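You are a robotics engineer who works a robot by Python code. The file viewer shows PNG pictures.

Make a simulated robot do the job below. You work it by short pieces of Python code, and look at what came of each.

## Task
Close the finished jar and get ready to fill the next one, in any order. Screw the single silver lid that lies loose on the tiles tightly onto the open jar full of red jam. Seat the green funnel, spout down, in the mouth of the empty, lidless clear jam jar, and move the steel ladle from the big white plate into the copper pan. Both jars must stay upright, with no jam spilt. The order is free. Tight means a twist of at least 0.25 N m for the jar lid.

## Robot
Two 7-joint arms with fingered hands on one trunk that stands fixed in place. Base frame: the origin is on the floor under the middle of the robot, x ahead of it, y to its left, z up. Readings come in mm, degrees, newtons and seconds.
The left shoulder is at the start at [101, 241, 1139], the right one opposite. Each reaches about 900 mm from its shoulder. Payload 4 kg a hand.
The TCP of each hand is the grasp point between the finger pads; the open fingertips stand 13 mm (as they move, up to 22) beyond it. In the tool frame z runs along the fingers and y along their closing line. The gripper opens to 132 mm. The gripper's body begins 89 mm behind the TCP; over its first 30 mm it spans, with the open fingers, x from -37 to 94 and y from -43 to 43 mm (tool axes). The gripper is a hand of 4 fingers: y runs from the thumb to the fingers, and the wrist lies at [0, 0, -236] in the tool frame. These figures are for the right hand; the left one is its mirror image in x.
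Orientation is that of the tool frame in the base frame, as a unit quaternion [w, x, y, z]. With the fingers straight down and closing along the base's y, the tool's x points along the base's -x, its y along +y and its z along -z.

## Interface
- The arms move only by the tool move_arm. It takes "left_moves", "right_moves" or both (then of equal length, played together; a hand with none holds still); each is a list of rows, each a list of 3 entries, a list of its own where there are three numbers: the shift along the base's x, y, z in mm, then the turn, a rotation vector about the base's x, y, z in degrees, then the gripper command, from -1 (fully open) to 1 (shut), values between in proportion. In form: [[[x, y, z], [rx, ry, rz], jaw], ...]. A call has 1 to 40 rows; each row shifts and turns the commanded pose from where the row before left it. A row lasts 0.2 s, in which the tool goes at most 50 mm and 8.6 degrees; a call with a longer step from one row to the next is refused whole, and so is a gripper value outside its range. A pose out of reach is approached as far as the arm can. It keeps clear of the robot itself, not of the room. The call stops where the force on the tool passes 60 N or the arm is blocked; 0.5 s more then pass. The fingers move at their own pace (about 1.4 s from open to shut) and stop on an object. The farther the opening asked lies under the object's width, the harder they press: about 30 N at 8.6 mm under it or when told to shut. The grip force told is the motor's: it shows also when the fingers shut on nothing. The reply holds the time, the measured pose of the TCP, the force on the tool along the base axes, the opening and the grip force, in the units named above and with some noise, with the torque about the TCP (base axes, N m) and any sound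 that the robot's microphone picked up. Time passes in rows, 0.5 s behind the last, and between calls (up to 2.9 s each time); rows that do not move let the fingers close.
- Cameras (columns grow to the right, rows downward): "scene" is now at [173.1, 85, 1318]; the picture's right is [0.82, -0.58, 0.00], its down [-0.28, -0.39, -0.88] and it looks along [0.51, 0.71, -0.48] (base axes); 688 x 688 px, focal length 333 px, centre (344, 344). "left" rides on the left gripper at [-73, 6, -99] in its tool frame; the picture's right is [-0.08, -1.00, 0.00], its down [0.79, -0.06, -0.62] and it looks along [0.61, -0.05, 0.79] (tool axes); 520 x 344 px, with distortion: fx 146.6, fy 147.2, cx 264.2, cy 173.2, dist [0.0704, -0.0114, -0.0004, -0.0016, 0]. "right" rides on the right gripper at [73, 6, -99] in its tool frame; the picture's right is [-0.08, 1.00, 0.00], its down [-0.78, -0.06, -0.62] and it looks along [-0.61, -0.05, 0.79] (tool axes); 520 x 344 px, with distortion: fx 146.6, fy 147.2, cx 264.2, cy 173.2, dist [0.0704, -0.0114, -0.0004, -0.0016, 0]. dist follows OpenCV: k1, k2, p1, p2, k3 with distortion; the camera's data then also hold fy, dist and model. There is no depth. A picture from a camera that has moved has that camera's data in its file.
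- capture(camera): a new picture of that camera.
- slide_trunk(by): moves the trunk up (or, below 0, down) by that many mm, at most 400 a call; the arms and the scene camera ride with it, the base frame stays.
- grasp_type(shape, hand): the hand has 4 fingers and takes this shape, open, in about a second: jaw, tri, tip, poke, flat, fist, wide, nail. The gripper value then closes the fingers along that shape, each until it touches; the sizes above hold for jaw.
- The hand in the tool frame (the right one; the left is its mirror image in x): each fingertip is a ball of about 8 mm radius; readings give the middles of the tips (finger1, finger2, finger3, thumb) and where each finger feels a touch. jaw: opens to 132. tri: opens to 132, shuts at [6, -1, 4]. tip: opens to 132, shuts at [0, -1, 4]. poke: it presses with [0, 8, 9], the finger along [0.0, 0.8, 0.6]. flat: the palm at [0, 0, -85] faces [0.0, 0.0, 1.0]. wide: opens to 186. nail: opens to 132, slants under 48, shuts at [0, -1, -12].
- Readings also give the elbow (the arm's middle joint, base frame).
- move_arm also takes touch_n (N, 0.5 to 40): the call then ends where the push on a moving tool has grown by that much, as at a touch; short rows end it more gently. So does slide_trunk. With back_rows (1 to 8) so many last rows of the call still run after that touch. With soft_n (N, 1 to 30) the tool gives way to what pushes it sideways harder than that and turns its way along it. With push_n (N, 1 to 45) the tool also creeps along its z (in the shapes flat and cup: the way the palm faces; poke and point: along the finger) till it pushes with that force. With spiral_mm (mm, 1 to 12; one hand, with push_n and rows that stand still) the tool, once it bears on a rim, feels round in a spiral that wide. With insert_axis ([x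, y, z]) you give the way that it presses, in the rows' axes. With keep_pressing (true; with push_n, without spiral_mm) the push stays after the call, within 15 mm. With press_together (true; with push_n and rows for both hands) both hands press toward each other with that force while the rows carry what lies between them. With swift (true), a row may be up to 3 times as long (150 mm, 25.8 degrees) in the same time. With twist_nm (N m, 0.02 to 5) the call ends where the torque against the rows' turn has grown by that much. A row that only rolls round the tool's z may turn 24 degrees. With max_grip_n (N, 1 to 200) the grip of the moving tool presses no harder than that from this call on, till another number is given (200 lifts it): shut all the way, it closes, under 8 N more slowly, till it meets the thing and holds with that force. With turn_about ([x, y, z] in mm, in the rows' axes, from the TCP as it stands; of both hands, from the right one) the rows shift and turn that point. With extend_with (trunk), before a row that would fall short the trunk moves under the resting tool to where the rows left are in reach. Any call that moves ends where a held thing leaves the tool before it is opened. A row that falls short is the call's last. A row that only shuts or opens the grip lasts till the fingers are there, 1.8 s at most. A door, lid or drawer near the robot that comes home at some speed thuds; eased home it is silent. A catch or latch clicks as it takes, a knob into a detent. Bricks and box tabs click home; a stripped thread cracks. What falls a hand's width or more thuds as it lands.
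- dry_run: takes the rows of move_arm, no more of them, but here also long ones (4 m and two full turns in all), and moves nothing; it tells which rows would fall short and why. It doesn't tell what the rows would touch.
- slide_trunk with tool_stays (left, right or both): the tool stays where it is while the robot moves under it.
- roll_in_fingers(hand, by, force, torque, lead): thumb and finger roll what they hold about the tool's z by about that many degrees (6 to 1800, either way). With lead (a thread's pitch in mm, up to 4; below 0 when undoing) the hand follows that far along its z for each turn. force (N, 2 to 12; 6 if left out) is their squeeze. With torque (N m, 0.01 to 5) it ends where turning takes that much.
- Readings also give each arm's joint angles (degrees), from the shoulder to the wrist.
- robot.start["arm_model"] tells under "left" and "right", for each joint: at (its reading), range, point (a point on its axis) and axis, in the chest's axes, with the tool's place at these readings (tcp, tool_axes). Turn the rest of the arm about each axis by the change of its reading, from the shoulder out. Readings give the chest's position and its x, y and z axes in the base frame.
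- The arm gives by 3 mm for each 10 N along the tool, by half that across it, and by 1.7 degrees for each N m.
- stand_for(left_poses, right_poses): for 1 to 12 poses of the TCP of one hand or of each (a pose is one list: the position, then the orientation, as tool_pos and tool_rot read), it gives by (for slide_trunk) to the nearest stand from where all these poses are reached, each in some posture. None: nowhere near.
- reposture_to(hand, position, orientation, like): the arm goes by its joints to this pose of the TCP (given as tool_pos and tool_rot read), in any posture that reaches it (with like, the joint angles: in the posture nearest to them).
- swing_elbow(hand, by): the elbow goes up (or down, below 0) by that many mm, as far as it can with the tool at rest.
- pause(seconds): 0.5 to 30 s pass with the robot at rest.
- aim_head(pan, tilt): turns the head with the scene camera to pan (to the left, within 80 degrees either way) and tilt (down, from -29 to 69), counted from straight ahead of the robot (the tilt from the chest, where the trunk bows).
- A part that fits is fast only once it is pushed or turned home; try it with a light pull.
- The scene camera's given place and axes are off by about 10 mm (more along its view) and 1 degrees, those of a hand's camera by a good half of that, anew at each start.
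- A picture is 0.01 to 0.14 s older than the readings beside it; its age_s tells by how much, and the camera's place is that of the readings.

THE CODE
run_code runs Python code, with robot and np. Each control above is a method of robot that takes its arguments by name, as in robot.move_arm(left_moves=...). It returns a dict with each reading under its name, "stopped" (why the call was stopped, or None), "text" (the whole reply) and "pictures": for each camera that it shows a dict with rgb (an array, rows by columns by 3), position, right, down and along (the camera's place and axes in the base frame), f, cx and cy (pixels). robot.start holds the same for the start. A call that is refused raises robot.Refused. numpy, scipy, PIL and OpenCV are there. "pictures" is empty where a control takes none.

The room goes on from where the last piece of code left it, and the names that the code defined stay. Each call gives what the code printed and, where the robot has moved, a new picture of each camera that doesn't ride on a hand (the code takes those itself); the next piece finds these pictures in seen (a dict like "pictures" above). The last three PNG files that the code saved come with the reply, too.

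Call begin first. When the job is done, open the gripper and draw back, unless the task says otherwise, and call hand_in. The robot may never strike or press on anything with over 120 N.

Request:
begin()

```text
The code runs in /workdir/runs/start0.
t: 0.0
left_tool_pos: [316.8, 491.7, 1361.7]
left_tool_rot: [0.0, 0.0, 1.0, 0.001]
left_contact_force: [-0.5, 0.2, 0.9]
left_torque: [-0.02, -0.01, -0.01]
left_grip_width: 131.8
left_finger_force: 0.2
left_shape: jaw
left_fingertips: [[-23.6, 74.5, 4.5], [0.3, 73.5, 4.8], [22.6, 74.0, 5.7], [-0.1, -76.2, 3.9]]
left_joint angles: [169.6, -8.8, -84.9, 73.6, 24.3, -111.2, 14.8]
left_elbow: [231.7, 217.8, 1456.3]
right_tool_pos: [389.5, 17.3, 1377.4]
right_tool_rot: [0.0, 0.0, 1.0, 0.0]
right_contact_force: [-0.6, 0.7, 0.1]
right_torque: [0.02, 0.01, 0.01]
right_grip_width: 131.9
right_finger_force: 0.1
right_shape: jaw
right_fingertips: [[22.4, 74.1, 4.6], [0.6, 74.0, 4.8], [-23.5, 73.9, 5.8], [-0.5, -75.3, 3.7]]
right_joint angles: [169.6, 0.1, 70.7, 55.7, -22.9, -115.0, -30.8]
right_elbow: [238.3, -213.8, 1453.4]
trunk travel left (down, up): [-153.0, 198.0]
chest position: [80.9, -1.2, 1142.3]
chest axes: [[0.9801, 0.0004, -0.1983], [-0.0004, 1.0, 0.0], [0.1983, 0.0001, 0.9801]]
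head pan, tilt: [54.6, 28.9]
at 0 s; pictures: scene
```

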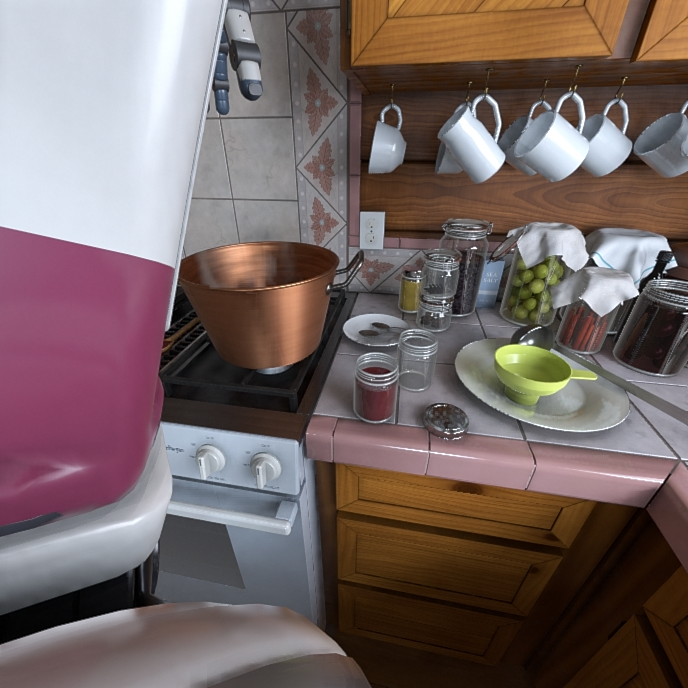

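```python
import numpy as np, cv2, json
from PIL import Image
for k,v in robot.start.items():
    if k=='pictures':
        for c,p in v.items():
            print(c,{kk:(vv if kk!='rgb' else vv.shape) for kk,vv in p.items()})
    elif k!='text': print(k,v)
P0={}
for c in ['scene','left','right']:
    r=robot.capture(camera=c)
    p=r['pictures'][c]; P0[c]=p
    print(c,{kk:(vv if kk!='rgb' else vv.shape) for kk,vv in p.items()})
Image.fromarray(P0['left']['rgb']).resize((1040,688),Image.LANCZOS).save('l.png')
Image.fromarray(P0['right']['rgb']).resize((1040,688),Image.LANCZOS).save('r.png')
Image.fromarray(P0['scene']['rgb'][200:480,320:688]).resize((1472,1120),Image.LANCZOS).save('s.png')
```

```text
stopped None
t 0.0
left_tool_pos [316.8, 491.7, 1361.7]
left_tool_rot [0.0, 0.0, 1.0, 0.001]
left_contact_force [-0.5, 0.2, 0.9]
left_torque [-0.02, -0.01, -0.01]
left_grip_width 131.8
left_finger_force 0.2
left_shape jaw
left_fingertips [[-23.6, 74.5, 4.5], [0.3, 73.5, 4.8], [22.6, 74.0, 5.7], [-0.1, -76.2, 3.9]]
left_joint angles [169.6, -8.8, -84.9, 73.6, 24.3, -111.2, 14.8]
left_elbow [231.7, 217.8, 1456.3]
right_tool_pos [389.5, 17.3, 1377.4]
right_tool_rot [0.0, 0.0, 1.0, 0.0]
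right_contact_force [-0.6, 0.7, 0.1]
right_torque [0.02, 0.01, 0.01]
right_grip_width 131.9
right_finger_force 0.1
right_shape jaw
right_fingertips [[22.4, 74.1, 4.6], [0.6, 74.0, 4.8], [-23.5, 73.9, 5.8], [-0.5, -75.3, 3.7]]
right_joint angles [169.6, 0.1, 70.7, 55.7, -22.9, -115.0, -30.8]
right_elbow [238.3, -213.8, 1453.4]
trunk travel left (down, up) [-153.0, 198.0]
chest position [80.9, -1.2, 1142.3]
chest axes [[0.9801, 0.0004, -0.1983], [-0.0004, 1.0, 0.0], [0.1983, 0.0001, 0.9801]]
head pan, tilt [54.6, 28.9]
scene {'position': array([ 173.1,   85. , 1318. ]), 'right': array([ 0.8157, -0.5785,  0.    ]), 'down': array([-0.2792, -0.3937, -0.8758]), 'along': array([ 0.5067,  0.7144, -0.4827]), 'f': 333.0, 'cx': 344.0, 'cy': 344.0, 'age_s': 0.047, 'rgb': (688, 688, 3)}
right {'position': array([ 313.8,   23. , 1475.5]), 'right': array([ 7.66e-02,  9.97e-01, -7.00e-04]), 'down': array([ 0.7848, -0.0599,  0.6168]), 'along': array([ 0.615 , -0.0478, -0.7872]), 'f': 146.6, 'cx': 264.2, 'cy': 173.2, 'fy': 147.2, 'dist': array([ 0.0704, -0.0114, -0.0004, -0.0016,  0.    ]), 'model': 'radial', 'age_s': 0.032, 'rgb': (344, 520, 3)}
left {'position': array([ 389.5,  496.5, 1460.2]), 'right': array([ 7.650e-02, -9.971e-01, -5.000e-04]), 'down': array([-0.7847, -0.0606,  0.6169]), 'along': array([-0.6152, -0.0468, -0.787 ]), 'f': 146.6, 'cx': 264.2, 'cy': 173.2, 'fy': 147.2, 'dist': array([ 0.0704, -0.0114, -0.0004, -0.0016,  0.    ]), 'model': 'radial', 'age_s': 0.05, 'rgb': (344, 520, 3)}
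arm_model {'left': {'at': [169.6, -8.77, -84.88, 73.59, 24.3, -111.22, 14.76], 'range': [[-66.0, 170.0], [-23.0, 147.0], [-147.0, 147.0], [2.0, 144.0], [-164.0, 164.0], [-115.0, 115.0], [-172.0, 172.0]], 'point': [[20.0, 170.2, 0.0], [20.0, 241.2, 0.0], [38.4, 225.5, 100.1], [84.8, 218.8, 337.7], [105.3, 297.3, 405.7], [140.0, 491.4, 492.4], [150.9, 491.5, 438.5]], 'axis': [[0.0, -1.0, 0.0], [-0.9836, 0.0, 0.1806], [-0.1785, 0.1524, -0.9721], [-0.9772, 0.0882, 0.1932], [-0.1609, -0.9012, -0.4024], [0.9477, -0.255, 0.1921], [-0.1988, -0.0005, 0.98]], 'slides': [False, False, False, False, False, False, False], 'tcp': [186.9, 491.5, 260.7], 'tool_axes': [[-0.98, 0.0001, -0.1988], [0.0, 1.0, 0.0005], [0.1988, 0.0005, -0.98]]}, 'right': {'at': [169.6, 0.1, 70.75, 55.67, -22.85, -115.04, -30.76], 'range': [[-66.0, 170.0], [-23.0, 147.0], [-147.0, 147.0], [2.0, 144.0], [-164.0, 164.0], [-115.0, 115.0], [-172.0, 172.0]], 'point': [[20.0, -170.2, 0.0], [20.0, -241.2, 0.0], [38.6, -241.4, 101.3], [91.9, -213.1, 335.8], [128.3, -150.4, 412.9], [208.0, 17.3, 522.1], [218.9, 17.3, 468.2]], 'axis': [[0.0, -1.0, 0.0], [0.9836, 0.0, -0.1806], [0.1806, -0.0018, 0.9836], [-0.9284, 0.3298, 0.1711], [0.3699, 0.7786, 0.5069], [0.8424, -0.5112, 0.1705], [0.1985, 0.0002, -0.9801]], 'slides': [False, False, False, False, False, False, False], 'tcp': [254.9, 17.4, 290.4], 'tool_axes': [[-0.9801, -0.0003, -0.1985], [-0.0003, 1.0, 0.0001], [0.1985, 0.0002, -0.9801]]}}
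scene {'position': array([ 173.1,   85. , 1318. ]), 'right': array([ 0.8157, -0.5785,  0.    ]), 'down': array([-0.2792, -0.3937, -0.8758]), 'along': array([ 0.5067,  0.7144, -0.4827]), 'f': 333.0, 'cx': 344.0, 'cy': 344.0, 'age_s': 0.047, 'rgb': (688, 688, 3)}
left {'position': array([ 389.5,  496.5, 1460.2]), 'right': array([ 7.650e-02, -9.971e-01, -5.000e-04]), 'down': array([-0.7847, -0.0606,  0.6169]), 'along': array([-0.6152, -0.0468, -0.787 ]), 'f': 146.6, 'cx': 264.2, 'cy': 173.2, 'fy': 147.2, 'dist': array([ 0.0704, -0.0114, -0.0004, -0.0016,  0.    ]), 'model': 'radial', 'age_s': 0.05, 'rgb': (344, 520, 3)}
right {'position': array([ 313.8,   23. , 1475.5]), 'right': array([ 7.66e-02,  9.97e-01, -7.00e-04]), 'down': array([ 0.7848, -0.0599,  0.6168]), 'along': array([ 0.615 , -0.0478, -0.7872]), 'f': 146.6, 'cx': 264.2, 'cy': 173.2, 'fy': 147.2, 'dist': array([ 0.0704, -0.0114, -0.0004, -0.0016,  0.    ]), 'model': 'radial', 'age_s': 0.032, 'rgb': (344, 520, 3)}
at 0 s; pictures: l.png, r.png, s.png
```

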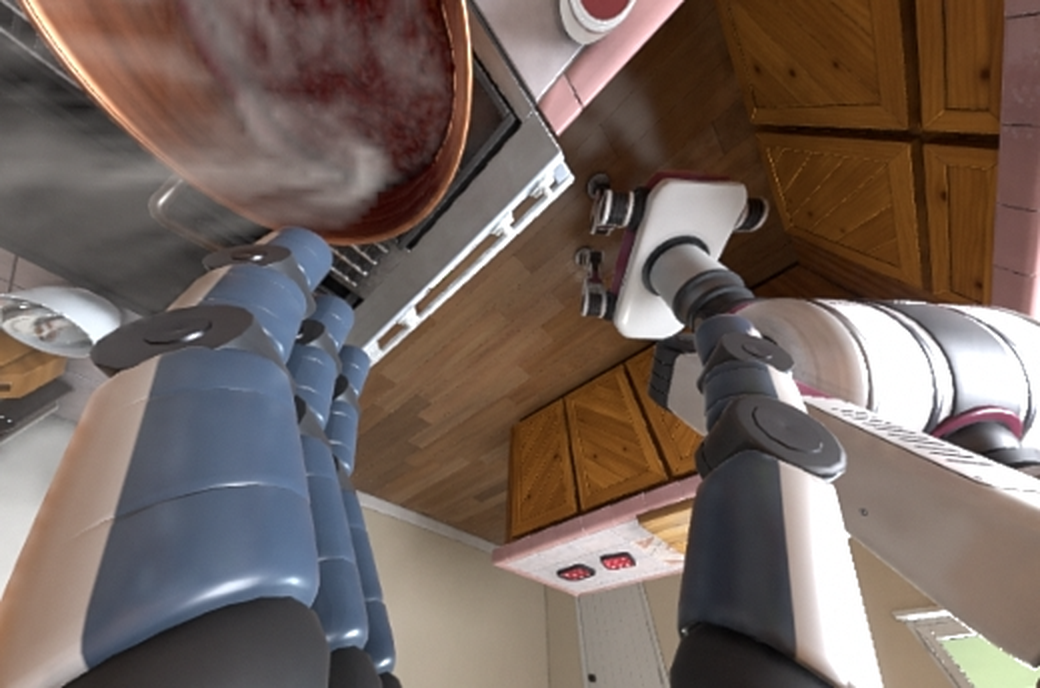

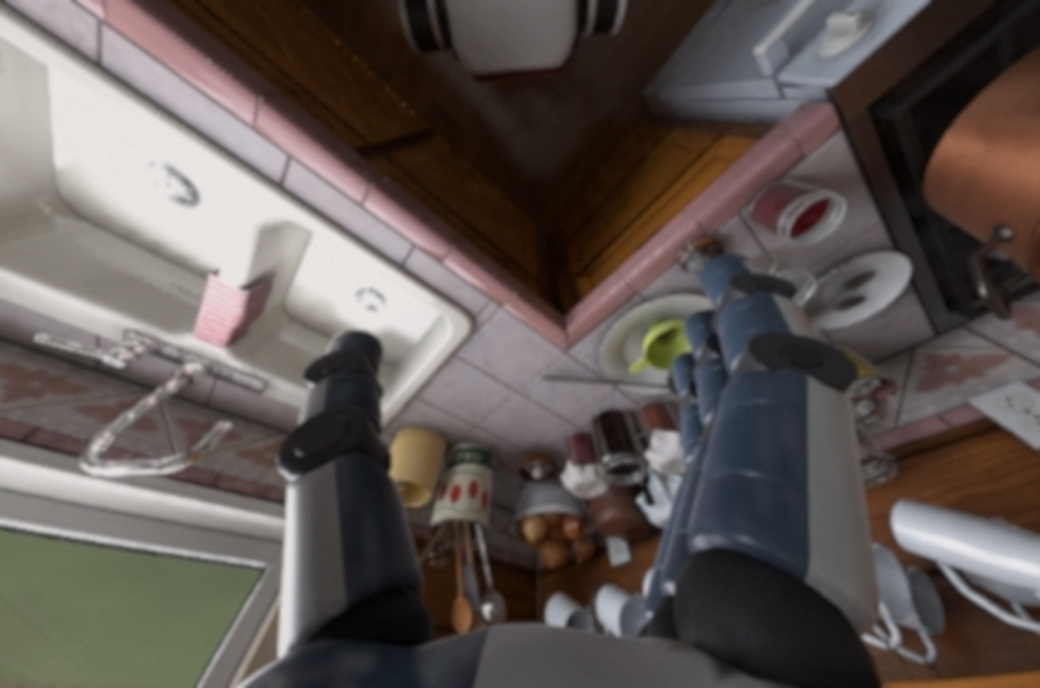

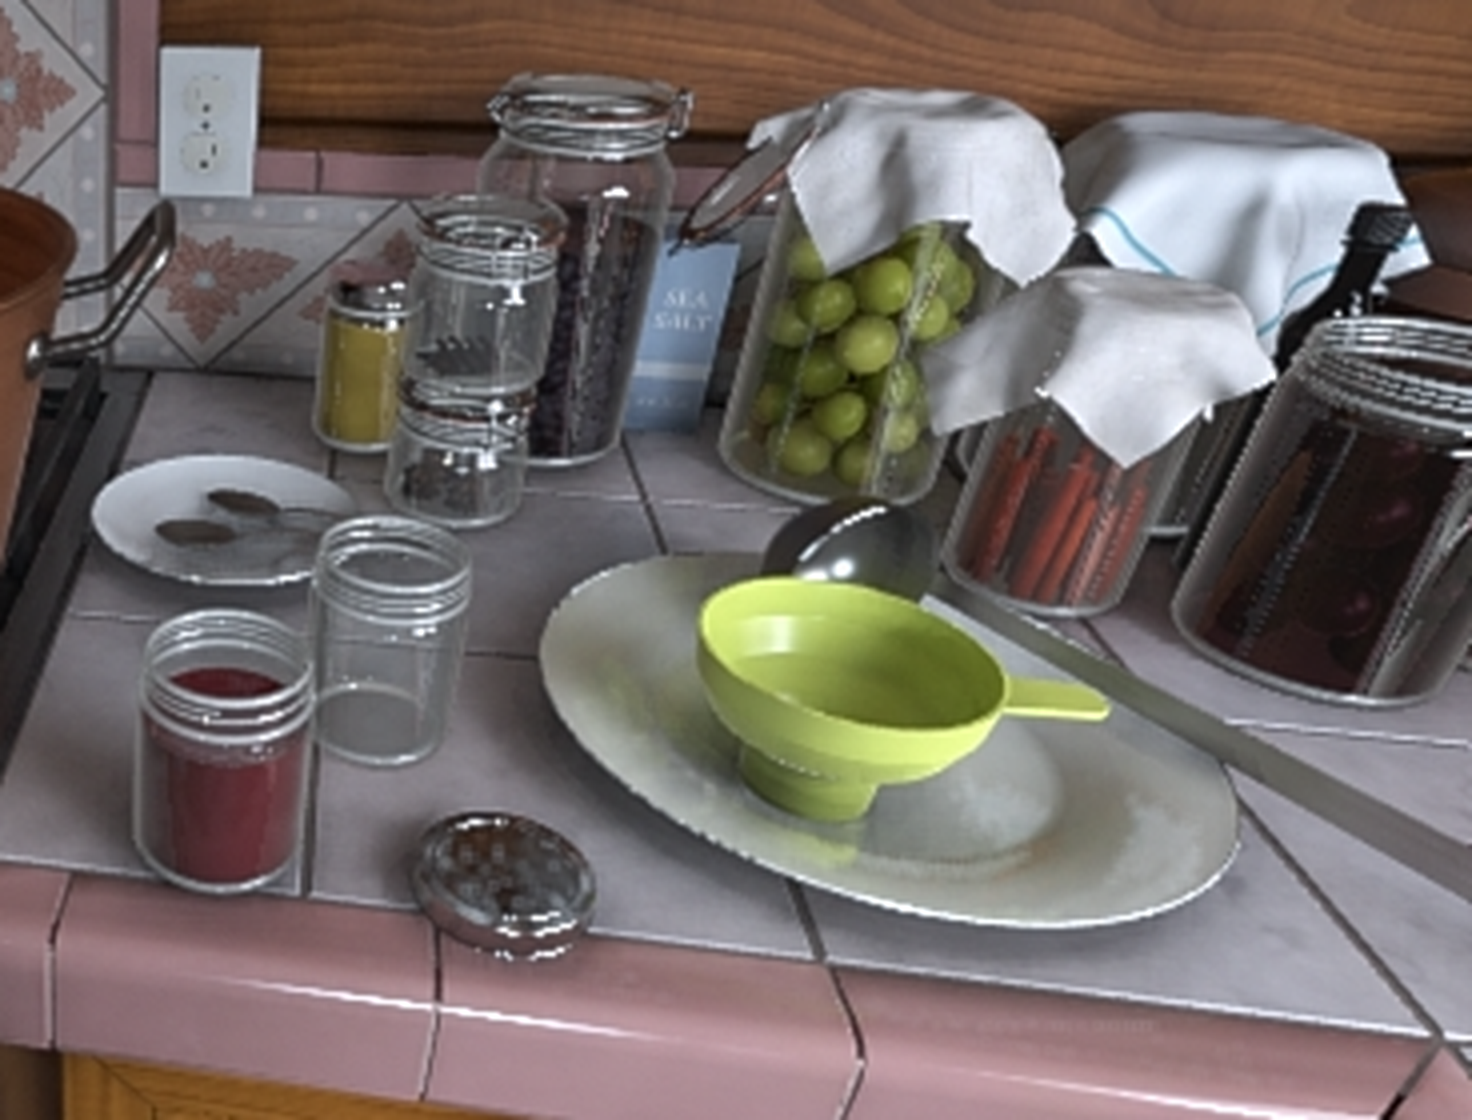

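```python
from scipy.spatial.transform import Rotation as Rot
from PIL import ImageDraw
np.set_printoptions(precision=2,suppress=True,linewidth=160)
def Kof(p): return np.array([[p['f'],0,p['cx']],[0,p.get('fy',p['f']),p['cy']],[0,0,1.]])
def Dof(p): return np.array(p.get('dist',np.zeros(5)),float)
def Rof(p):
    R=np.stack([p['right'],p['down'],p['along']],1).astype(float)
    u,s,vt=np.linalg.svd(R); return u@vt
def ray(p,u,v):
    q=cv2.undistortPointsIter(np.array([[[u,v]]],float),Kof(p),Dof(p),None,None,(cv2.TERM_CRITERIA_COUNT|cv2.TERM_CRITERIA_EPS,100,1e-9))[0,0]
    d=Rof(p)@np.array([q[0],q[1],1.]); return np.array(p['position'],float),d/np.linalg.norm(d)
def onz(p,u,v,z):
    o,d=ray(p,u,v); return o+d*(z-o[2])/d[2]
def proj(p,X):
    X=np.atleast_2d(np.array(X,float)); c=(X-p['position'])@Rof(p)
    q,_=cv2.projectPoints(c.reshape(-1,1,3),np.zeros(3),np.zeros(3),Kof(p),Dof(p)); return q.reshape(-1,2)
def tri(obs):
    A=np.zeros((3,3));b=np.zeros(3);rs=[]
    for p,u,v in obs:
        o,d=ray(p,u,v);M=np.eye(3)-np.outer(d,d);A+=M;b+=M@o;rs.append((o,M))
    X=np.linalg.solve(A,b); return X,[round(float(np.linalg.norm(M@(X-o))),1) for o,M in rs]
def cap(c): return robot.capture(camera=c)['pictures'][c]
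def crop(p,box,s,name,grid=0,pts=None,gamma=1.0):
    x0,y0,x1,y1=box
    a=p['rgb']
    if gamma!=1.0: a=(255*(a/255.)**gamma).astype(np.uint8)
    im=Image.fromarray(a).crop(box).resize((int((x1-x0)*s),int((y1-y0)*s)),Image.BICUBIC)
    d=ImageDraw.Draw(im)
    if grid:
        for x in range((x0//grid+1)*grid,x1,grid):
            X=(x-x0+.5)*s; d.line([X,0,X,8],fill=(255,255,0)); d.text((X+2,8),str(x),fill=(255,255,0))
            for y in range((y0//grid+1)*grid,y1,grid):
                Y=(y-y0+.5)*s; d.line([X-2,Y,X+2,Y],fill=(0,255,255)); d.line([X,Y-2,X,Y+2],fill=(0,255,255))
        for y in range((y0//grid+1)*grid,y1,grid):
            Y=(y-y0+.5)*s; d.line([0,Y,8,Y],fill=(255,255,0)); d.text((10,Y-5),str(y),fill=(255,255,0))
    if pts is not None:
        cols=[(255,0,0),(0,255,0),(0,128,255),(255,0,255),(255,160,0),(0,255,255)]
        for i,Q in enumerate(pts):
            for u,v in proj(p,Q):
                X=(u-x0+.5)*s;Y=(v-y0+.5)*s; d.ellipse([X-1.5,Y-1.5,X+1.5,Y+1.5],fill=cols[i%6])
    im.save(name); return im
def circ(c,r,n=36):
    t=np.linspace(0,2*np.pi,n,endpoint=False); return np.stack([c[0]+r*np.cos(t),c[1]+r*np.sin(t),np.full(n,c[2])],1)
print('jam surface',tri([(P0['scene'],377,373),(P0['right'],405,108.5)]))
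print('funnel tab end',tri([(P0['scene'],596.5,377),(P0['right'],315.5,184.5)]))
print('lid',tri([(P0['scene'],446,418),(P0['right'],351,127)]))
print('counter corner at stove',tri([(P0['scene'],313,415),(P0['right'],419,65),(P0['left'],269,51)]))
r=robot.aim_head(pan=25,tilt=38); print(r['text'])
```

```text
jam surface (array([ 468.41,  408.66, 1024.29]), [2.6, 2.6])
funnel tab end (array([ 746.24,  206.48, 1019.83]), [2.3, 2.3])
lid (array([532.92, 313.47, 965.81]), [4.6, 4.6])
counter corner at stove (array([390.63, 482.36, 918.78]), [7.6, 9.8, 4.5])
t: 1.3
left_tool_pos: [317.0, 491.5, 1361.7]
left_tool_rot: [0.0, 0.0, 1.0, 0.001]
left_contact_force: [-1.3, -0.2, 0.8]
left_torque: [0.02, -0.03, 0.01]
left_grip_width: 131.8
left_finger_force: 0.0
left_shape: jaw
left_fingertips: [[-23.6, 74.5, 4.5], [0.3, 73.5, 4.8], [22.6, 74.0, 5.7], [-0.1, -76.2, 3.9]]
left_joint angles: [169.6, -8.8, -84.9, 73.6, 24.3, -111.2, 14.8]
left_elbow: [231.7, 217.8, 1456.3]
right_tool_pos: [389.5, 17.3, 1377.4]
right_tool_rot: [0.0, 0.0, 1.0, 0.0]
right_contact_force: [-0.2, 0.6, 0.1]
right_torque: [0.01, -0.02, 0.01]
right_grip_width: 131.9
right_finger_force: 0.1
right_shape: jaw
right_fingertips: [[22.4, 74.1, 4.6], [0.6, 74.0, 4.8], [-23.5, 73.9, 5.8], [-0.5, -75.3, 3.7]]
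right_joint angles: [169.6, 0.1, 70.8, 55.6, -22.9, -115.0, -30.8]
right_elbow: [238.3, -213.8, 1453.4]
trunk travel left (down, up): [-153.0, 198.0]
chest position: [80.9, -1.2, 1142.3]
chest axes: [[0.9801, 0.0, -0.1984], [0.0, 1.0, 0.0], [0.1984, 0.0, 0.9801]]
head pan, tilt: [25.1, 38.0]
at 1 s; pictures: scene
```

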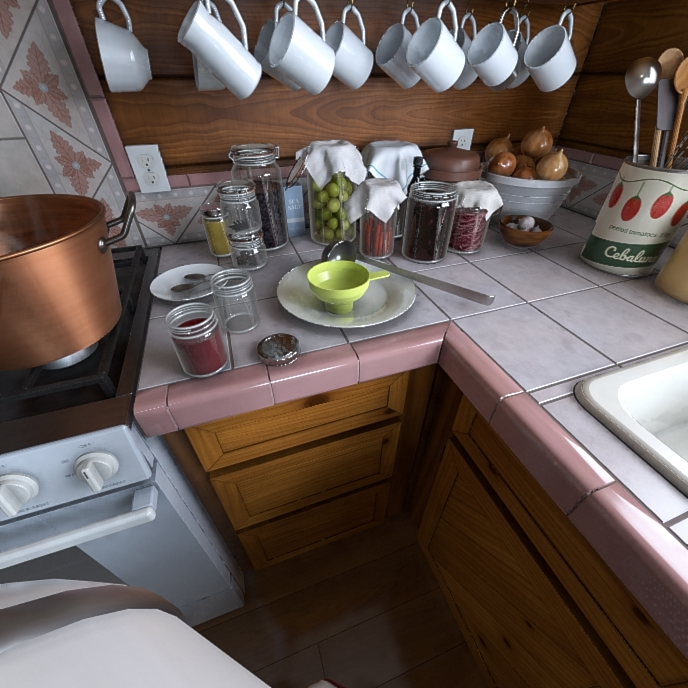

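```python
S1=seen['scene']
print({k:v for k,v in S1.items() if k!='rgb'})
crop(S1,(260,220,510,345),6,'a.png',grid=20)
crop(S1,(130,240,320,400),7,'b.png',grid=20)
crop(P0['right'],(250,40,480,230),6,'c.png',grid=20)
```

```text
{'position': array([ 201.9,   41.6, 1301.8]), 'right': array([ 0.42, -0.91,  0.  ]), 'down': array([-0.56, -0.26, -0.79]), 'along': array([ 0.71,  0.33, -0.62]), 'f': 333.0, 'cx': 344.0, 'cy': 344.0, 'age_s': 0.023}
at 1 s; pictures: a.png, b.png, c.png
```

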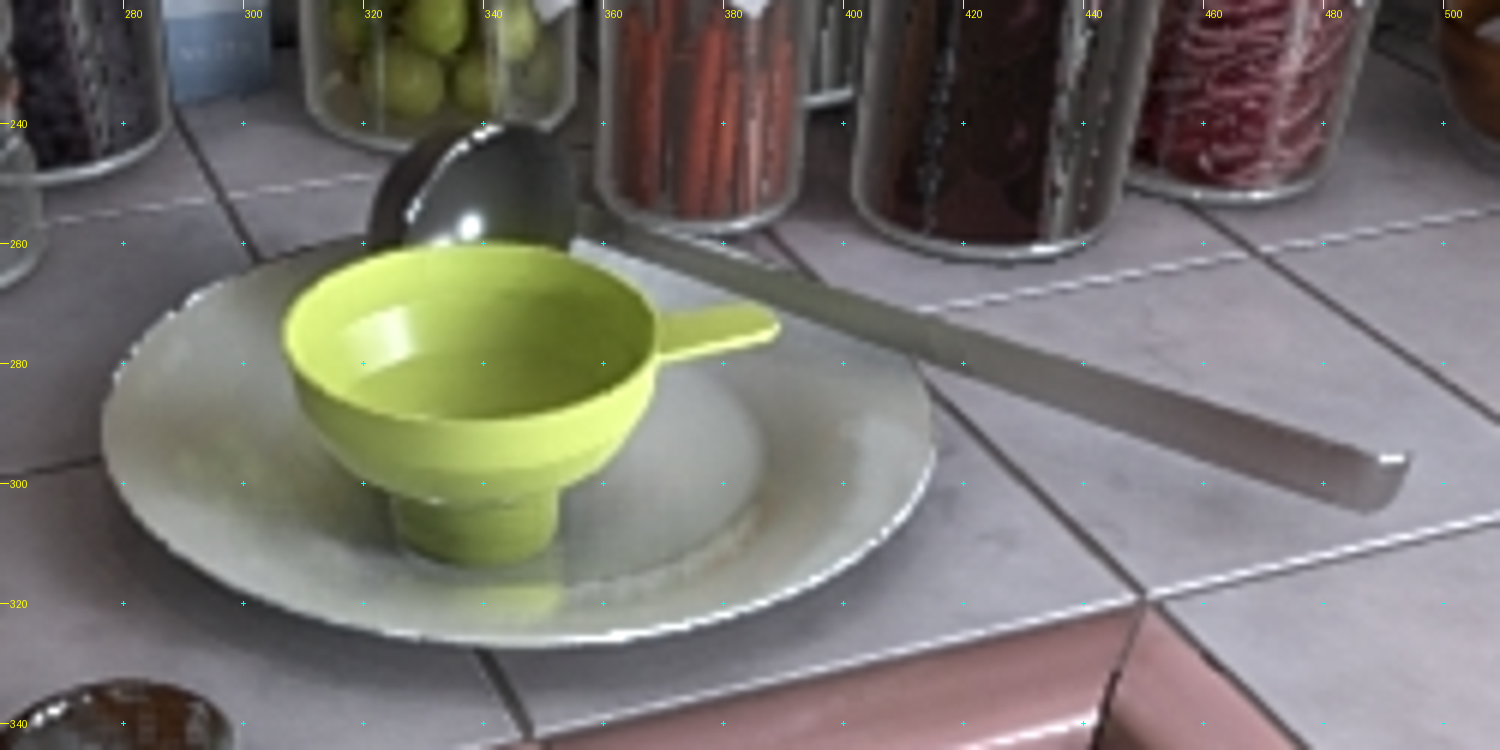

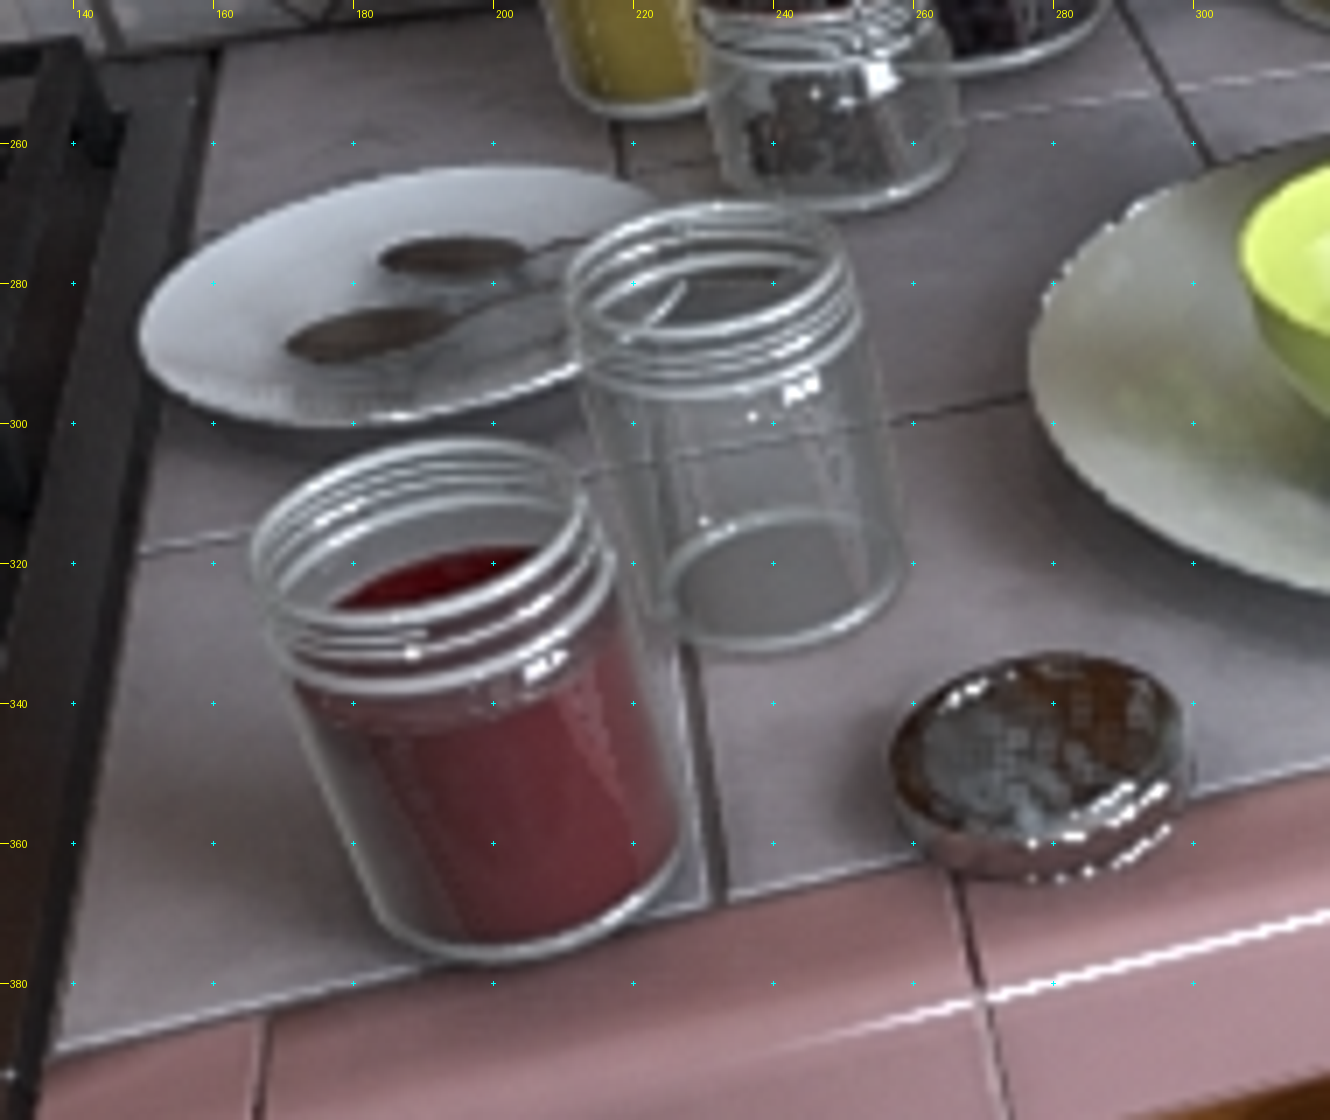

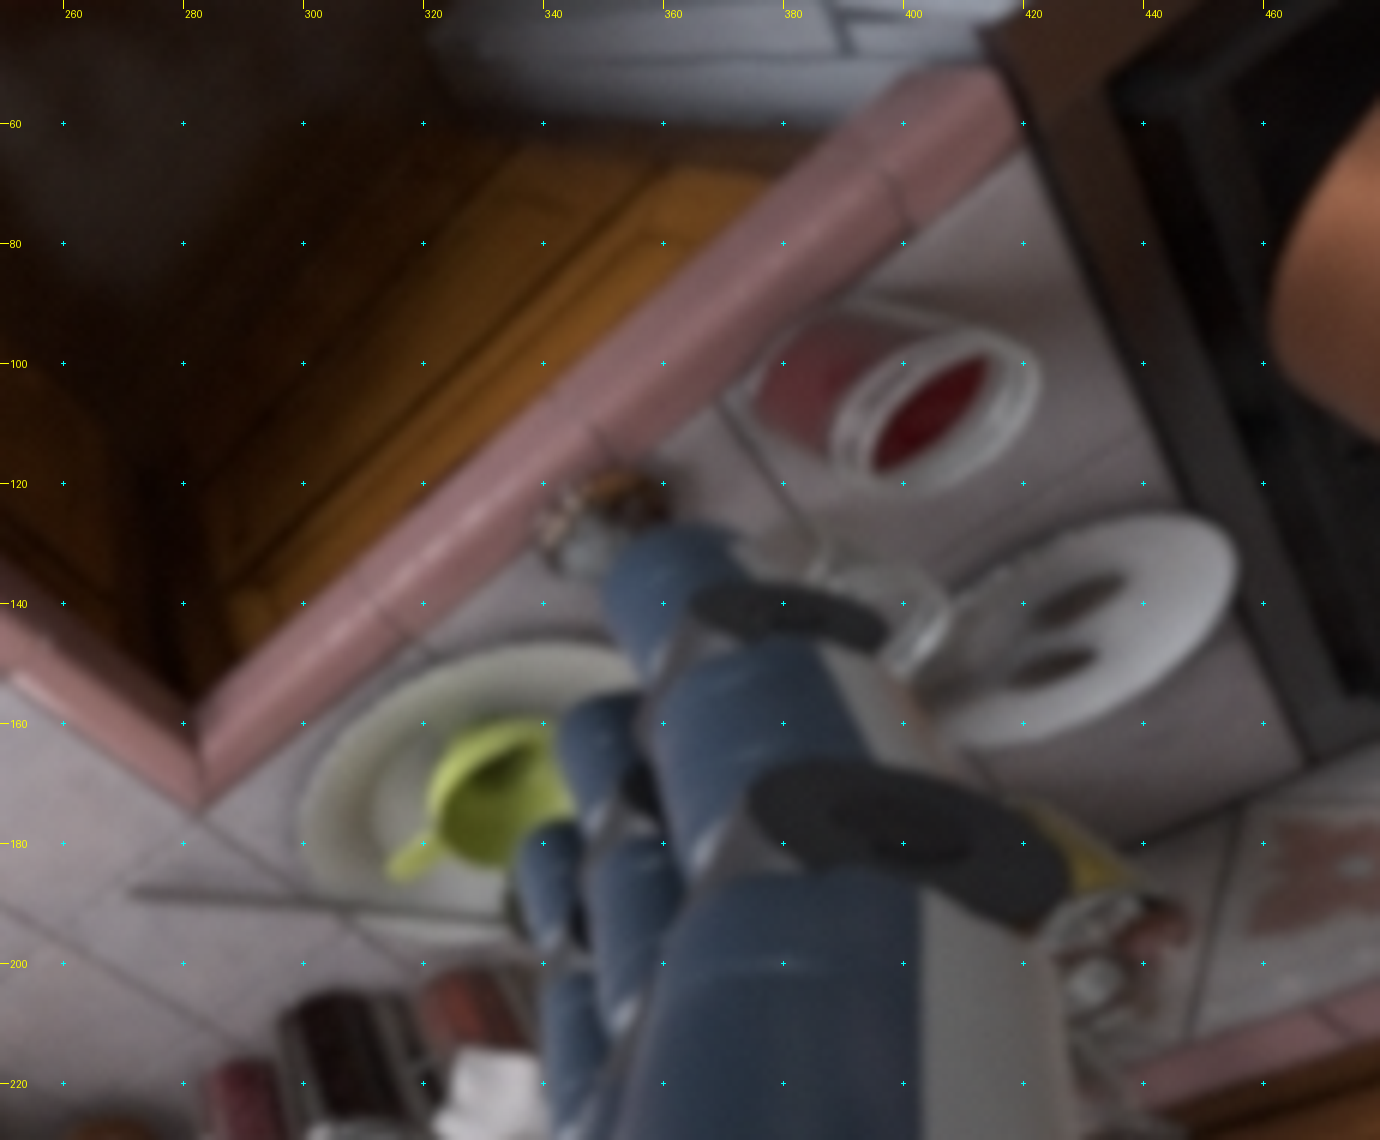

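```python
R0=P0['right'];S0=P0['scene']
for a,b in [((450,319.3),(283,174)),((347.5,343),(320,149)),((232,368.5),(369.5,105)),((137,390),(420,64)),((167.5,384),(401,77.5)),((493.5,296),(271,188)),((389,274),(314.5,185))]:
    print(a,tri([(S1,*a),(R0,*b)]))
```

```text
(450, 319.3) (array([707.48,  75.75, 985.12]), [2.9, 2.9])
(347.5, 343) (array([623.18, 228.81, 942.88]), [3.0, 3.0])
(232, 368.5) (array([464.9 , 345.03, 968.35]), [2.9, 2.9])
(137, 390) (array([375.27, 436.55, 967.1 ]), [2.4, 2.4])
(167.5, 384) (array([399.64, 401.55, 971.25]), [3.8, 3.8])
(493.5, 296) (array([ 749.93,   20.23, 1022.2 ]), [2.0, 2.0])
(389, 274) (array([ 738.76,  199.65, 1029.57]), [3.0, 3.0])
at 1 s; pictures: none, as the robot has not moved
```

```python
ZC=968
for n,uv in dict(back_left=(160,247),front_left=(137,390),inner=(450,319.3),jam_base=(205.5,363),empty_base=(241,322.5),saucer=(190,284),plate=(346,296),spout=(338.5,306)).items():
    print(n,onz(S1,*uv,ZC))
print('lid',onz(S1,278,346,ZC+14))
A=onz(S1,137,390,ZC);B=onz(S1,450,319.3,ZC);eu=(B-A)/np.linalg.norm(B-A);en=np.array([-eu[1],eu[0],0]);print(eu,en)
W=onz(S1,160,247,ZC);dw=(W-A)@en;print('depth',dw)
def onplane(p,u,v,P,n):
    o,d=ray(p,u,v);return o+d*((P-o)@n)/(d@n)
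c=onplane(S0,362,92,W,en);print('cab bottom at wall',c,(c-A)@eu)
c2=onplane(S0,351,66,c,np.array([0,0,1.]));print('cab front corner',c2,(c2-A)@eu,(c2-A)@en)
AM=robot.start['arm_model']
def fk(hand,q,chest_p,chest_ax):
    m=AM[hand];R=np.eye(3);t=np.zeros(3);pts=[]
    for i in range(7):
        p=np.array(m['point'][i]);a=np.array(m['axis'][i]);a/=np.linalg.norm(a)
        pts.append(R@p+t)
        Ri=Rot.from_rotvec(a*np.radians(q[i]-m['at'][i])).as_matrix()
        t=R@(p-Ri@p)+t;R=R@Ri
    pts.append(R@np.array(m['tcp'])+t)
    C=np.array(chest_ax).T
    return (C@np.array(pts).T).T+np.array(chest_p), C@R@np.array(m['tool_axes']).T
for h in ['left','right']:
    print(fk(h,r[h+'_joint angles'],r['chest position'],r['chest axes']))
r=robot.aim_head(pan=40,tilt=0)
```

```text
back_left [756.91 828.97 968.  ]
front_left [373.84 438.34 968.  ]
inner [735.16  80.66 968.  ]
jam_base [457.39 393.27 968.  ]
empty_base [567.55 414.65 968.  ]
saucer [637.55 605.45 968.  ]
plate [731.63 285.17 968.  ]
spout [691.08 282.18 968.  ]
lid [524.81 305.59 982.  ]
[ 0.71 -0.7   0.  ] [0.7  0.71 0.  ]
depth 547.1100690533764
cab bottom at wall [ 753.57  832.28 1455.19] -7.276462122969065
cab front corner [ 590.99  654.16 1455.19] 2.4925527719289846 306.148770679823
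(array([[ 100.5 ,  169.  , 1138.33],
       [ 100.5 ,  240.  , 1138.33],
       [ 138.39,  224.25, 1232.78],
       [ 231.  ,  217.42, 1456.45],
       [ 264.56,  295.9 , 1519.07],
       [ 315.73,  489.97, 1597.25],
       [ 315.73,  490.12, 1542.26],
       [ 315.76,  490.26, 1360.85]]), array([[-1., -0.,  0.],
       [-0.,  1.,  0.],
       [-0.,  0., -1.]]))
(array([[ 100.5 , -171.4 , 1138.33],
       [ 100.5 , -242.4 , 1138.33],
       [ 138.83, -242.6 , 1233.93],
       [ 237.57, -214.29, 1453.19],
       [ 288.49, -151.67, 1521.65],
       [ 388.17,   15.94, 1613.13],
       [ 388.24,   16.03, 1558.14],
       [ 388.51,   16.42, 1376.74]]), array([[-1., -0.,  0.],
       [-0.,  1.,  0.],
       [-0.,  0., -1.]]))
at 3 s; pictures: scene
```

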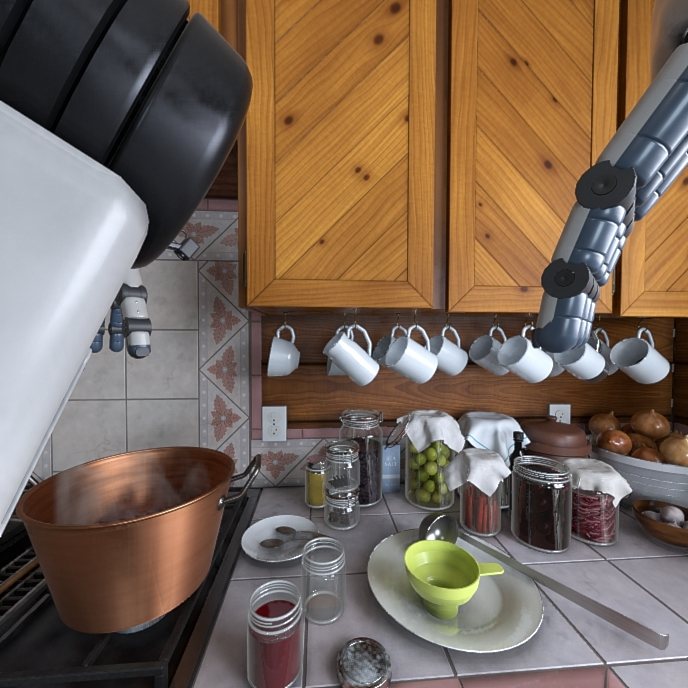

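```python
SV=[S0,S1,seen['scene']]
def shot(c):
    return cap(c)
for pan,tilt in [(65,20),(45,50),(5,25),(-10,40),(20,10),(35,28)]:
    r=robot.aim_head(pan=pan,tilt=tilt); robot.pause(seconds=0.5)
    p=cap('scene');SV.append(p);print(pan,tilt,p['position'])
def quat(R):
    x,y,z,w=Rot.from_matrix(R).as_quat();return [float(w),float(x),float(y),float(z)]
def Rq(q): return Rot.from_quat([q[1],q[2],q[3],q[0]]).as_matrix()
def frame(z,y):
    z=np.array(z,float);z/=np.linalg.norm(z);y=np.array(y,float);y-=z*(y@z);y/=np.linalg.norm(y);return np.stack([np.cross(y,z),y,z],1)
def Rdown(yaw): # yaw about base z from the start orientation
    return Rot.from_euler('z',yaw,degrees=True).as_matrix()@np.diag([-1.,1,-1])
def pose(p,R): return [float(x) for x in p]+quat(R)
for n,P in dict(lid=(525,305,975),jar=(457,393,1070),funnel=(691,282,1030),ladle=(765,150,1000),empty=(567,415,1110),pan=(380,600,1300)).items():
    r=robot.stand_for(left_poses=[pose(P,Rdown(0))]);print(n,r['text'])
Rh=frame([0.49,0.87,0],[0.87,-0.49,0]);print(Rh)
r=robot.stand_for(right_poses=[pose((457,393,1015),Rh)]);print(r['text'])
```

```text
65 20 [ 158.2   97.3 1334.3]
45 50 [ 174.3   61.3 1282.5]
5 25 [ 218.3    9.2 1325.1]
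-10 40 [ 208.1  -16.7 1298.6]
20 10 [ 214.2   37.  1353.4]
35 28 [ 198.5   60.  1319.7]
lid by: 0.0
jar by: 0.0
funnel by: -100.0
ladle by: None
empty by: 0.0
pan by: 100.0
[[-0.    0.87  0.49]
 [ 0.   -0.49  0.87]
 [ 1.    0.    0.  ]]
by: None
at 14 s; pictures: scene
```

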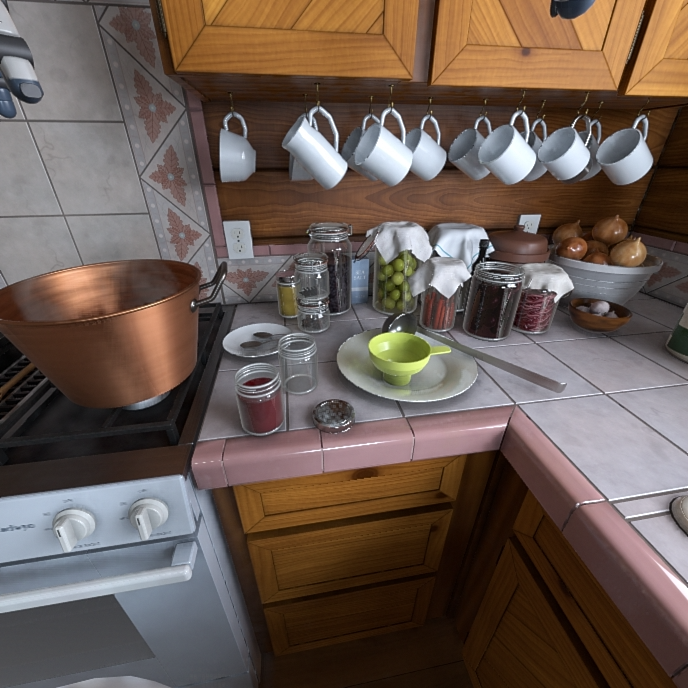

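```python
import time
t0=time.time()
for ang in [30,45,60,75,90,105]:
  for pit in [0,20,40]:
    a=np.radians(ang);pp=np.radians(pit)
    z=np.array([np.cos(a)*np.cos(pp),np.sin(a)*np.cos(pp),-np.sin(pp)]);y=np.array([np.sin(a),-np.cos(a),0])
    r=robot.stand_for(right_poses=[pose((457,393,1015),frame(z,y))])
    print(ang,pit,r['text'])
print(time.time()-t0)
sift=cv2.SIFT_create(4000,contrastThreshold=0.02)
def feats(p):
    g=cv2.cvtColor(p['rgb'],cv2.COLOR_RGB2GRAY)
    k,d=sift.detectAndCompute(g,None);return np.array([x.pt for x in k])-0.25,d
FS=[feats(p) for p in SV];print([len(f[0]) for f in FS])
```

```text
30 0 by: None
30 20 by: None
30 40 by: None
45 0 by: None
45 20 by: None
45 40 by: None
60 0 by: None
60 20 by: None
60 40 by: None
75 0 by: 0.0
75 20 by: 0.0
75 40 by: None
90 0 by: -100.0
90 20 by: -100.0
90 40 by: None
105 0 by: -100.0
105 20 by: -100.0
105 40 by: None
3.7761447429656982
[1860, 2128, 2849, 1650, 1741, 2262, 1877, 2745, 2172]
at 14 s; pictures: scene
```

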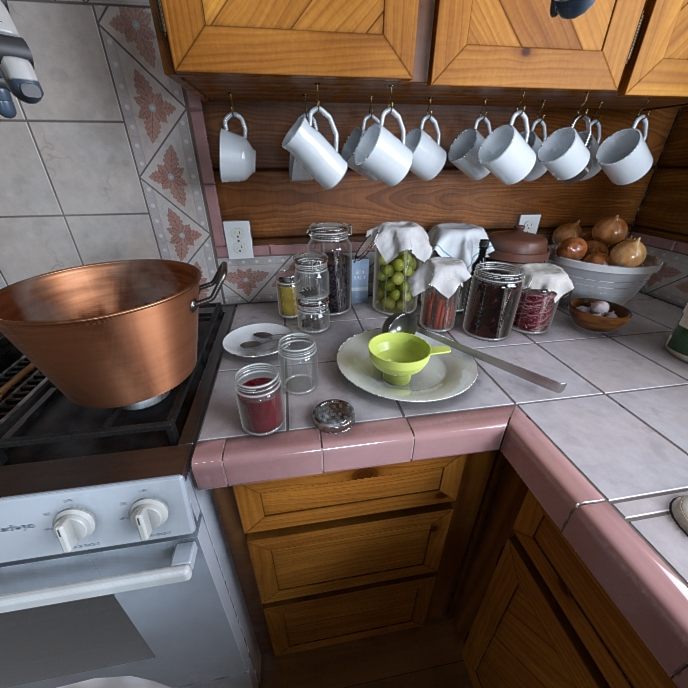

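```python
from scipy.optimize import least_squares
def normpts(p,uv):
    return cv2.undistortPointsIter(np.array(uv,float).reshape(-1,1,2),Kof(p),Dof(p),None,None,(cv2.TERM_CRITERIA_COUNT|cv2.TERM_CRITERIA_EPS,50,1e-9)).reshape(-1,2)
def corr(p,x):
    R=Rof(p);R2=R@Rot.from_rotvec(np.radians(x[3:6])).as_matrix()
    q=dict(p);q['position']=p['position']+R@x[:3];q['right'],q['down'],q['along']=R2.T;return q
def dirs(p,n):
    d=np.c_[n,np.ones(len(n))]@Rof(p).T;return d/np.linalg.norm(d,axis=1)[:,None]
def epi(pa,pb,na,nb):
    da=dirs(pa,na);db=dirs(pb,nb);t=pb['position']-pa['position'];t=t/np.linalg.norm(t)
    n1=np.cross(t,da);n2=np.cross(t,db)
    return (n1*db).sum(1)/np.sqrt((n1**2).sum(1)+(n2**2).sum(1))
bf=cv2.BFMatcher()
def match(pa,pb,fa,fb,thr=0.02):
    m=bf.knnMatch(fa[1],fb[1],k=2);g=[a for a,b in m if a.distance<0.7*b.distance]
    if len(g)<8: return None
    ua=fa[0][[x.queryIdx for x in g]];ub=fb[0][[x.trainIdx for x in g]]
    na=normpts(pa,ua);nb=normpts(pb,ub);e=epi(pa,pb,na,nb);k=np.abs(e)<thr
    return na[k],nb[k]
MS={}
for i in range(len(SV)):
    for j in range(i+1,len(SV)):
        m=match(SV[i],SV[j],FS[i],FS[j])
        if m is not None and len(m[0])>20: MS[i,j]=m
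def resS(x):
    C=[corr(p,x) for p in SV]
    return np.concatenate([epi(C[i],C[j],*m)*333 for (i,j),m in MS.items()]+[x[:3]/10*0.5,x[3:]/1*0.5])
s=least_squares(resS,np.zeros(6),loss='soft_l1',f_scale=0.3);XS=s.x
print(XS,np.median(np.abs(resS(np.zeros(6)))),np.median(np.abs(s.fun)),len(s.fun))
print(np.sqrt(np.diag(np.linalg.inv(s.jac.T@s.jac)))*0.3)
crop(SV[3],(150,250,500,520),4,'a.png',grid=20)
crop(SV[8],(0,230,260,440),5,'b.png',grid=20)
```

```text
[ 4.7   3.71 -0.22 -1.48 -0.49 -0.21] 0.5979031048708747 0.19074121675012654 7465
[0.29 1.21 5.87 0.01 0.01 0.  ]
at 14 s; pictures: a.png, b.png
```

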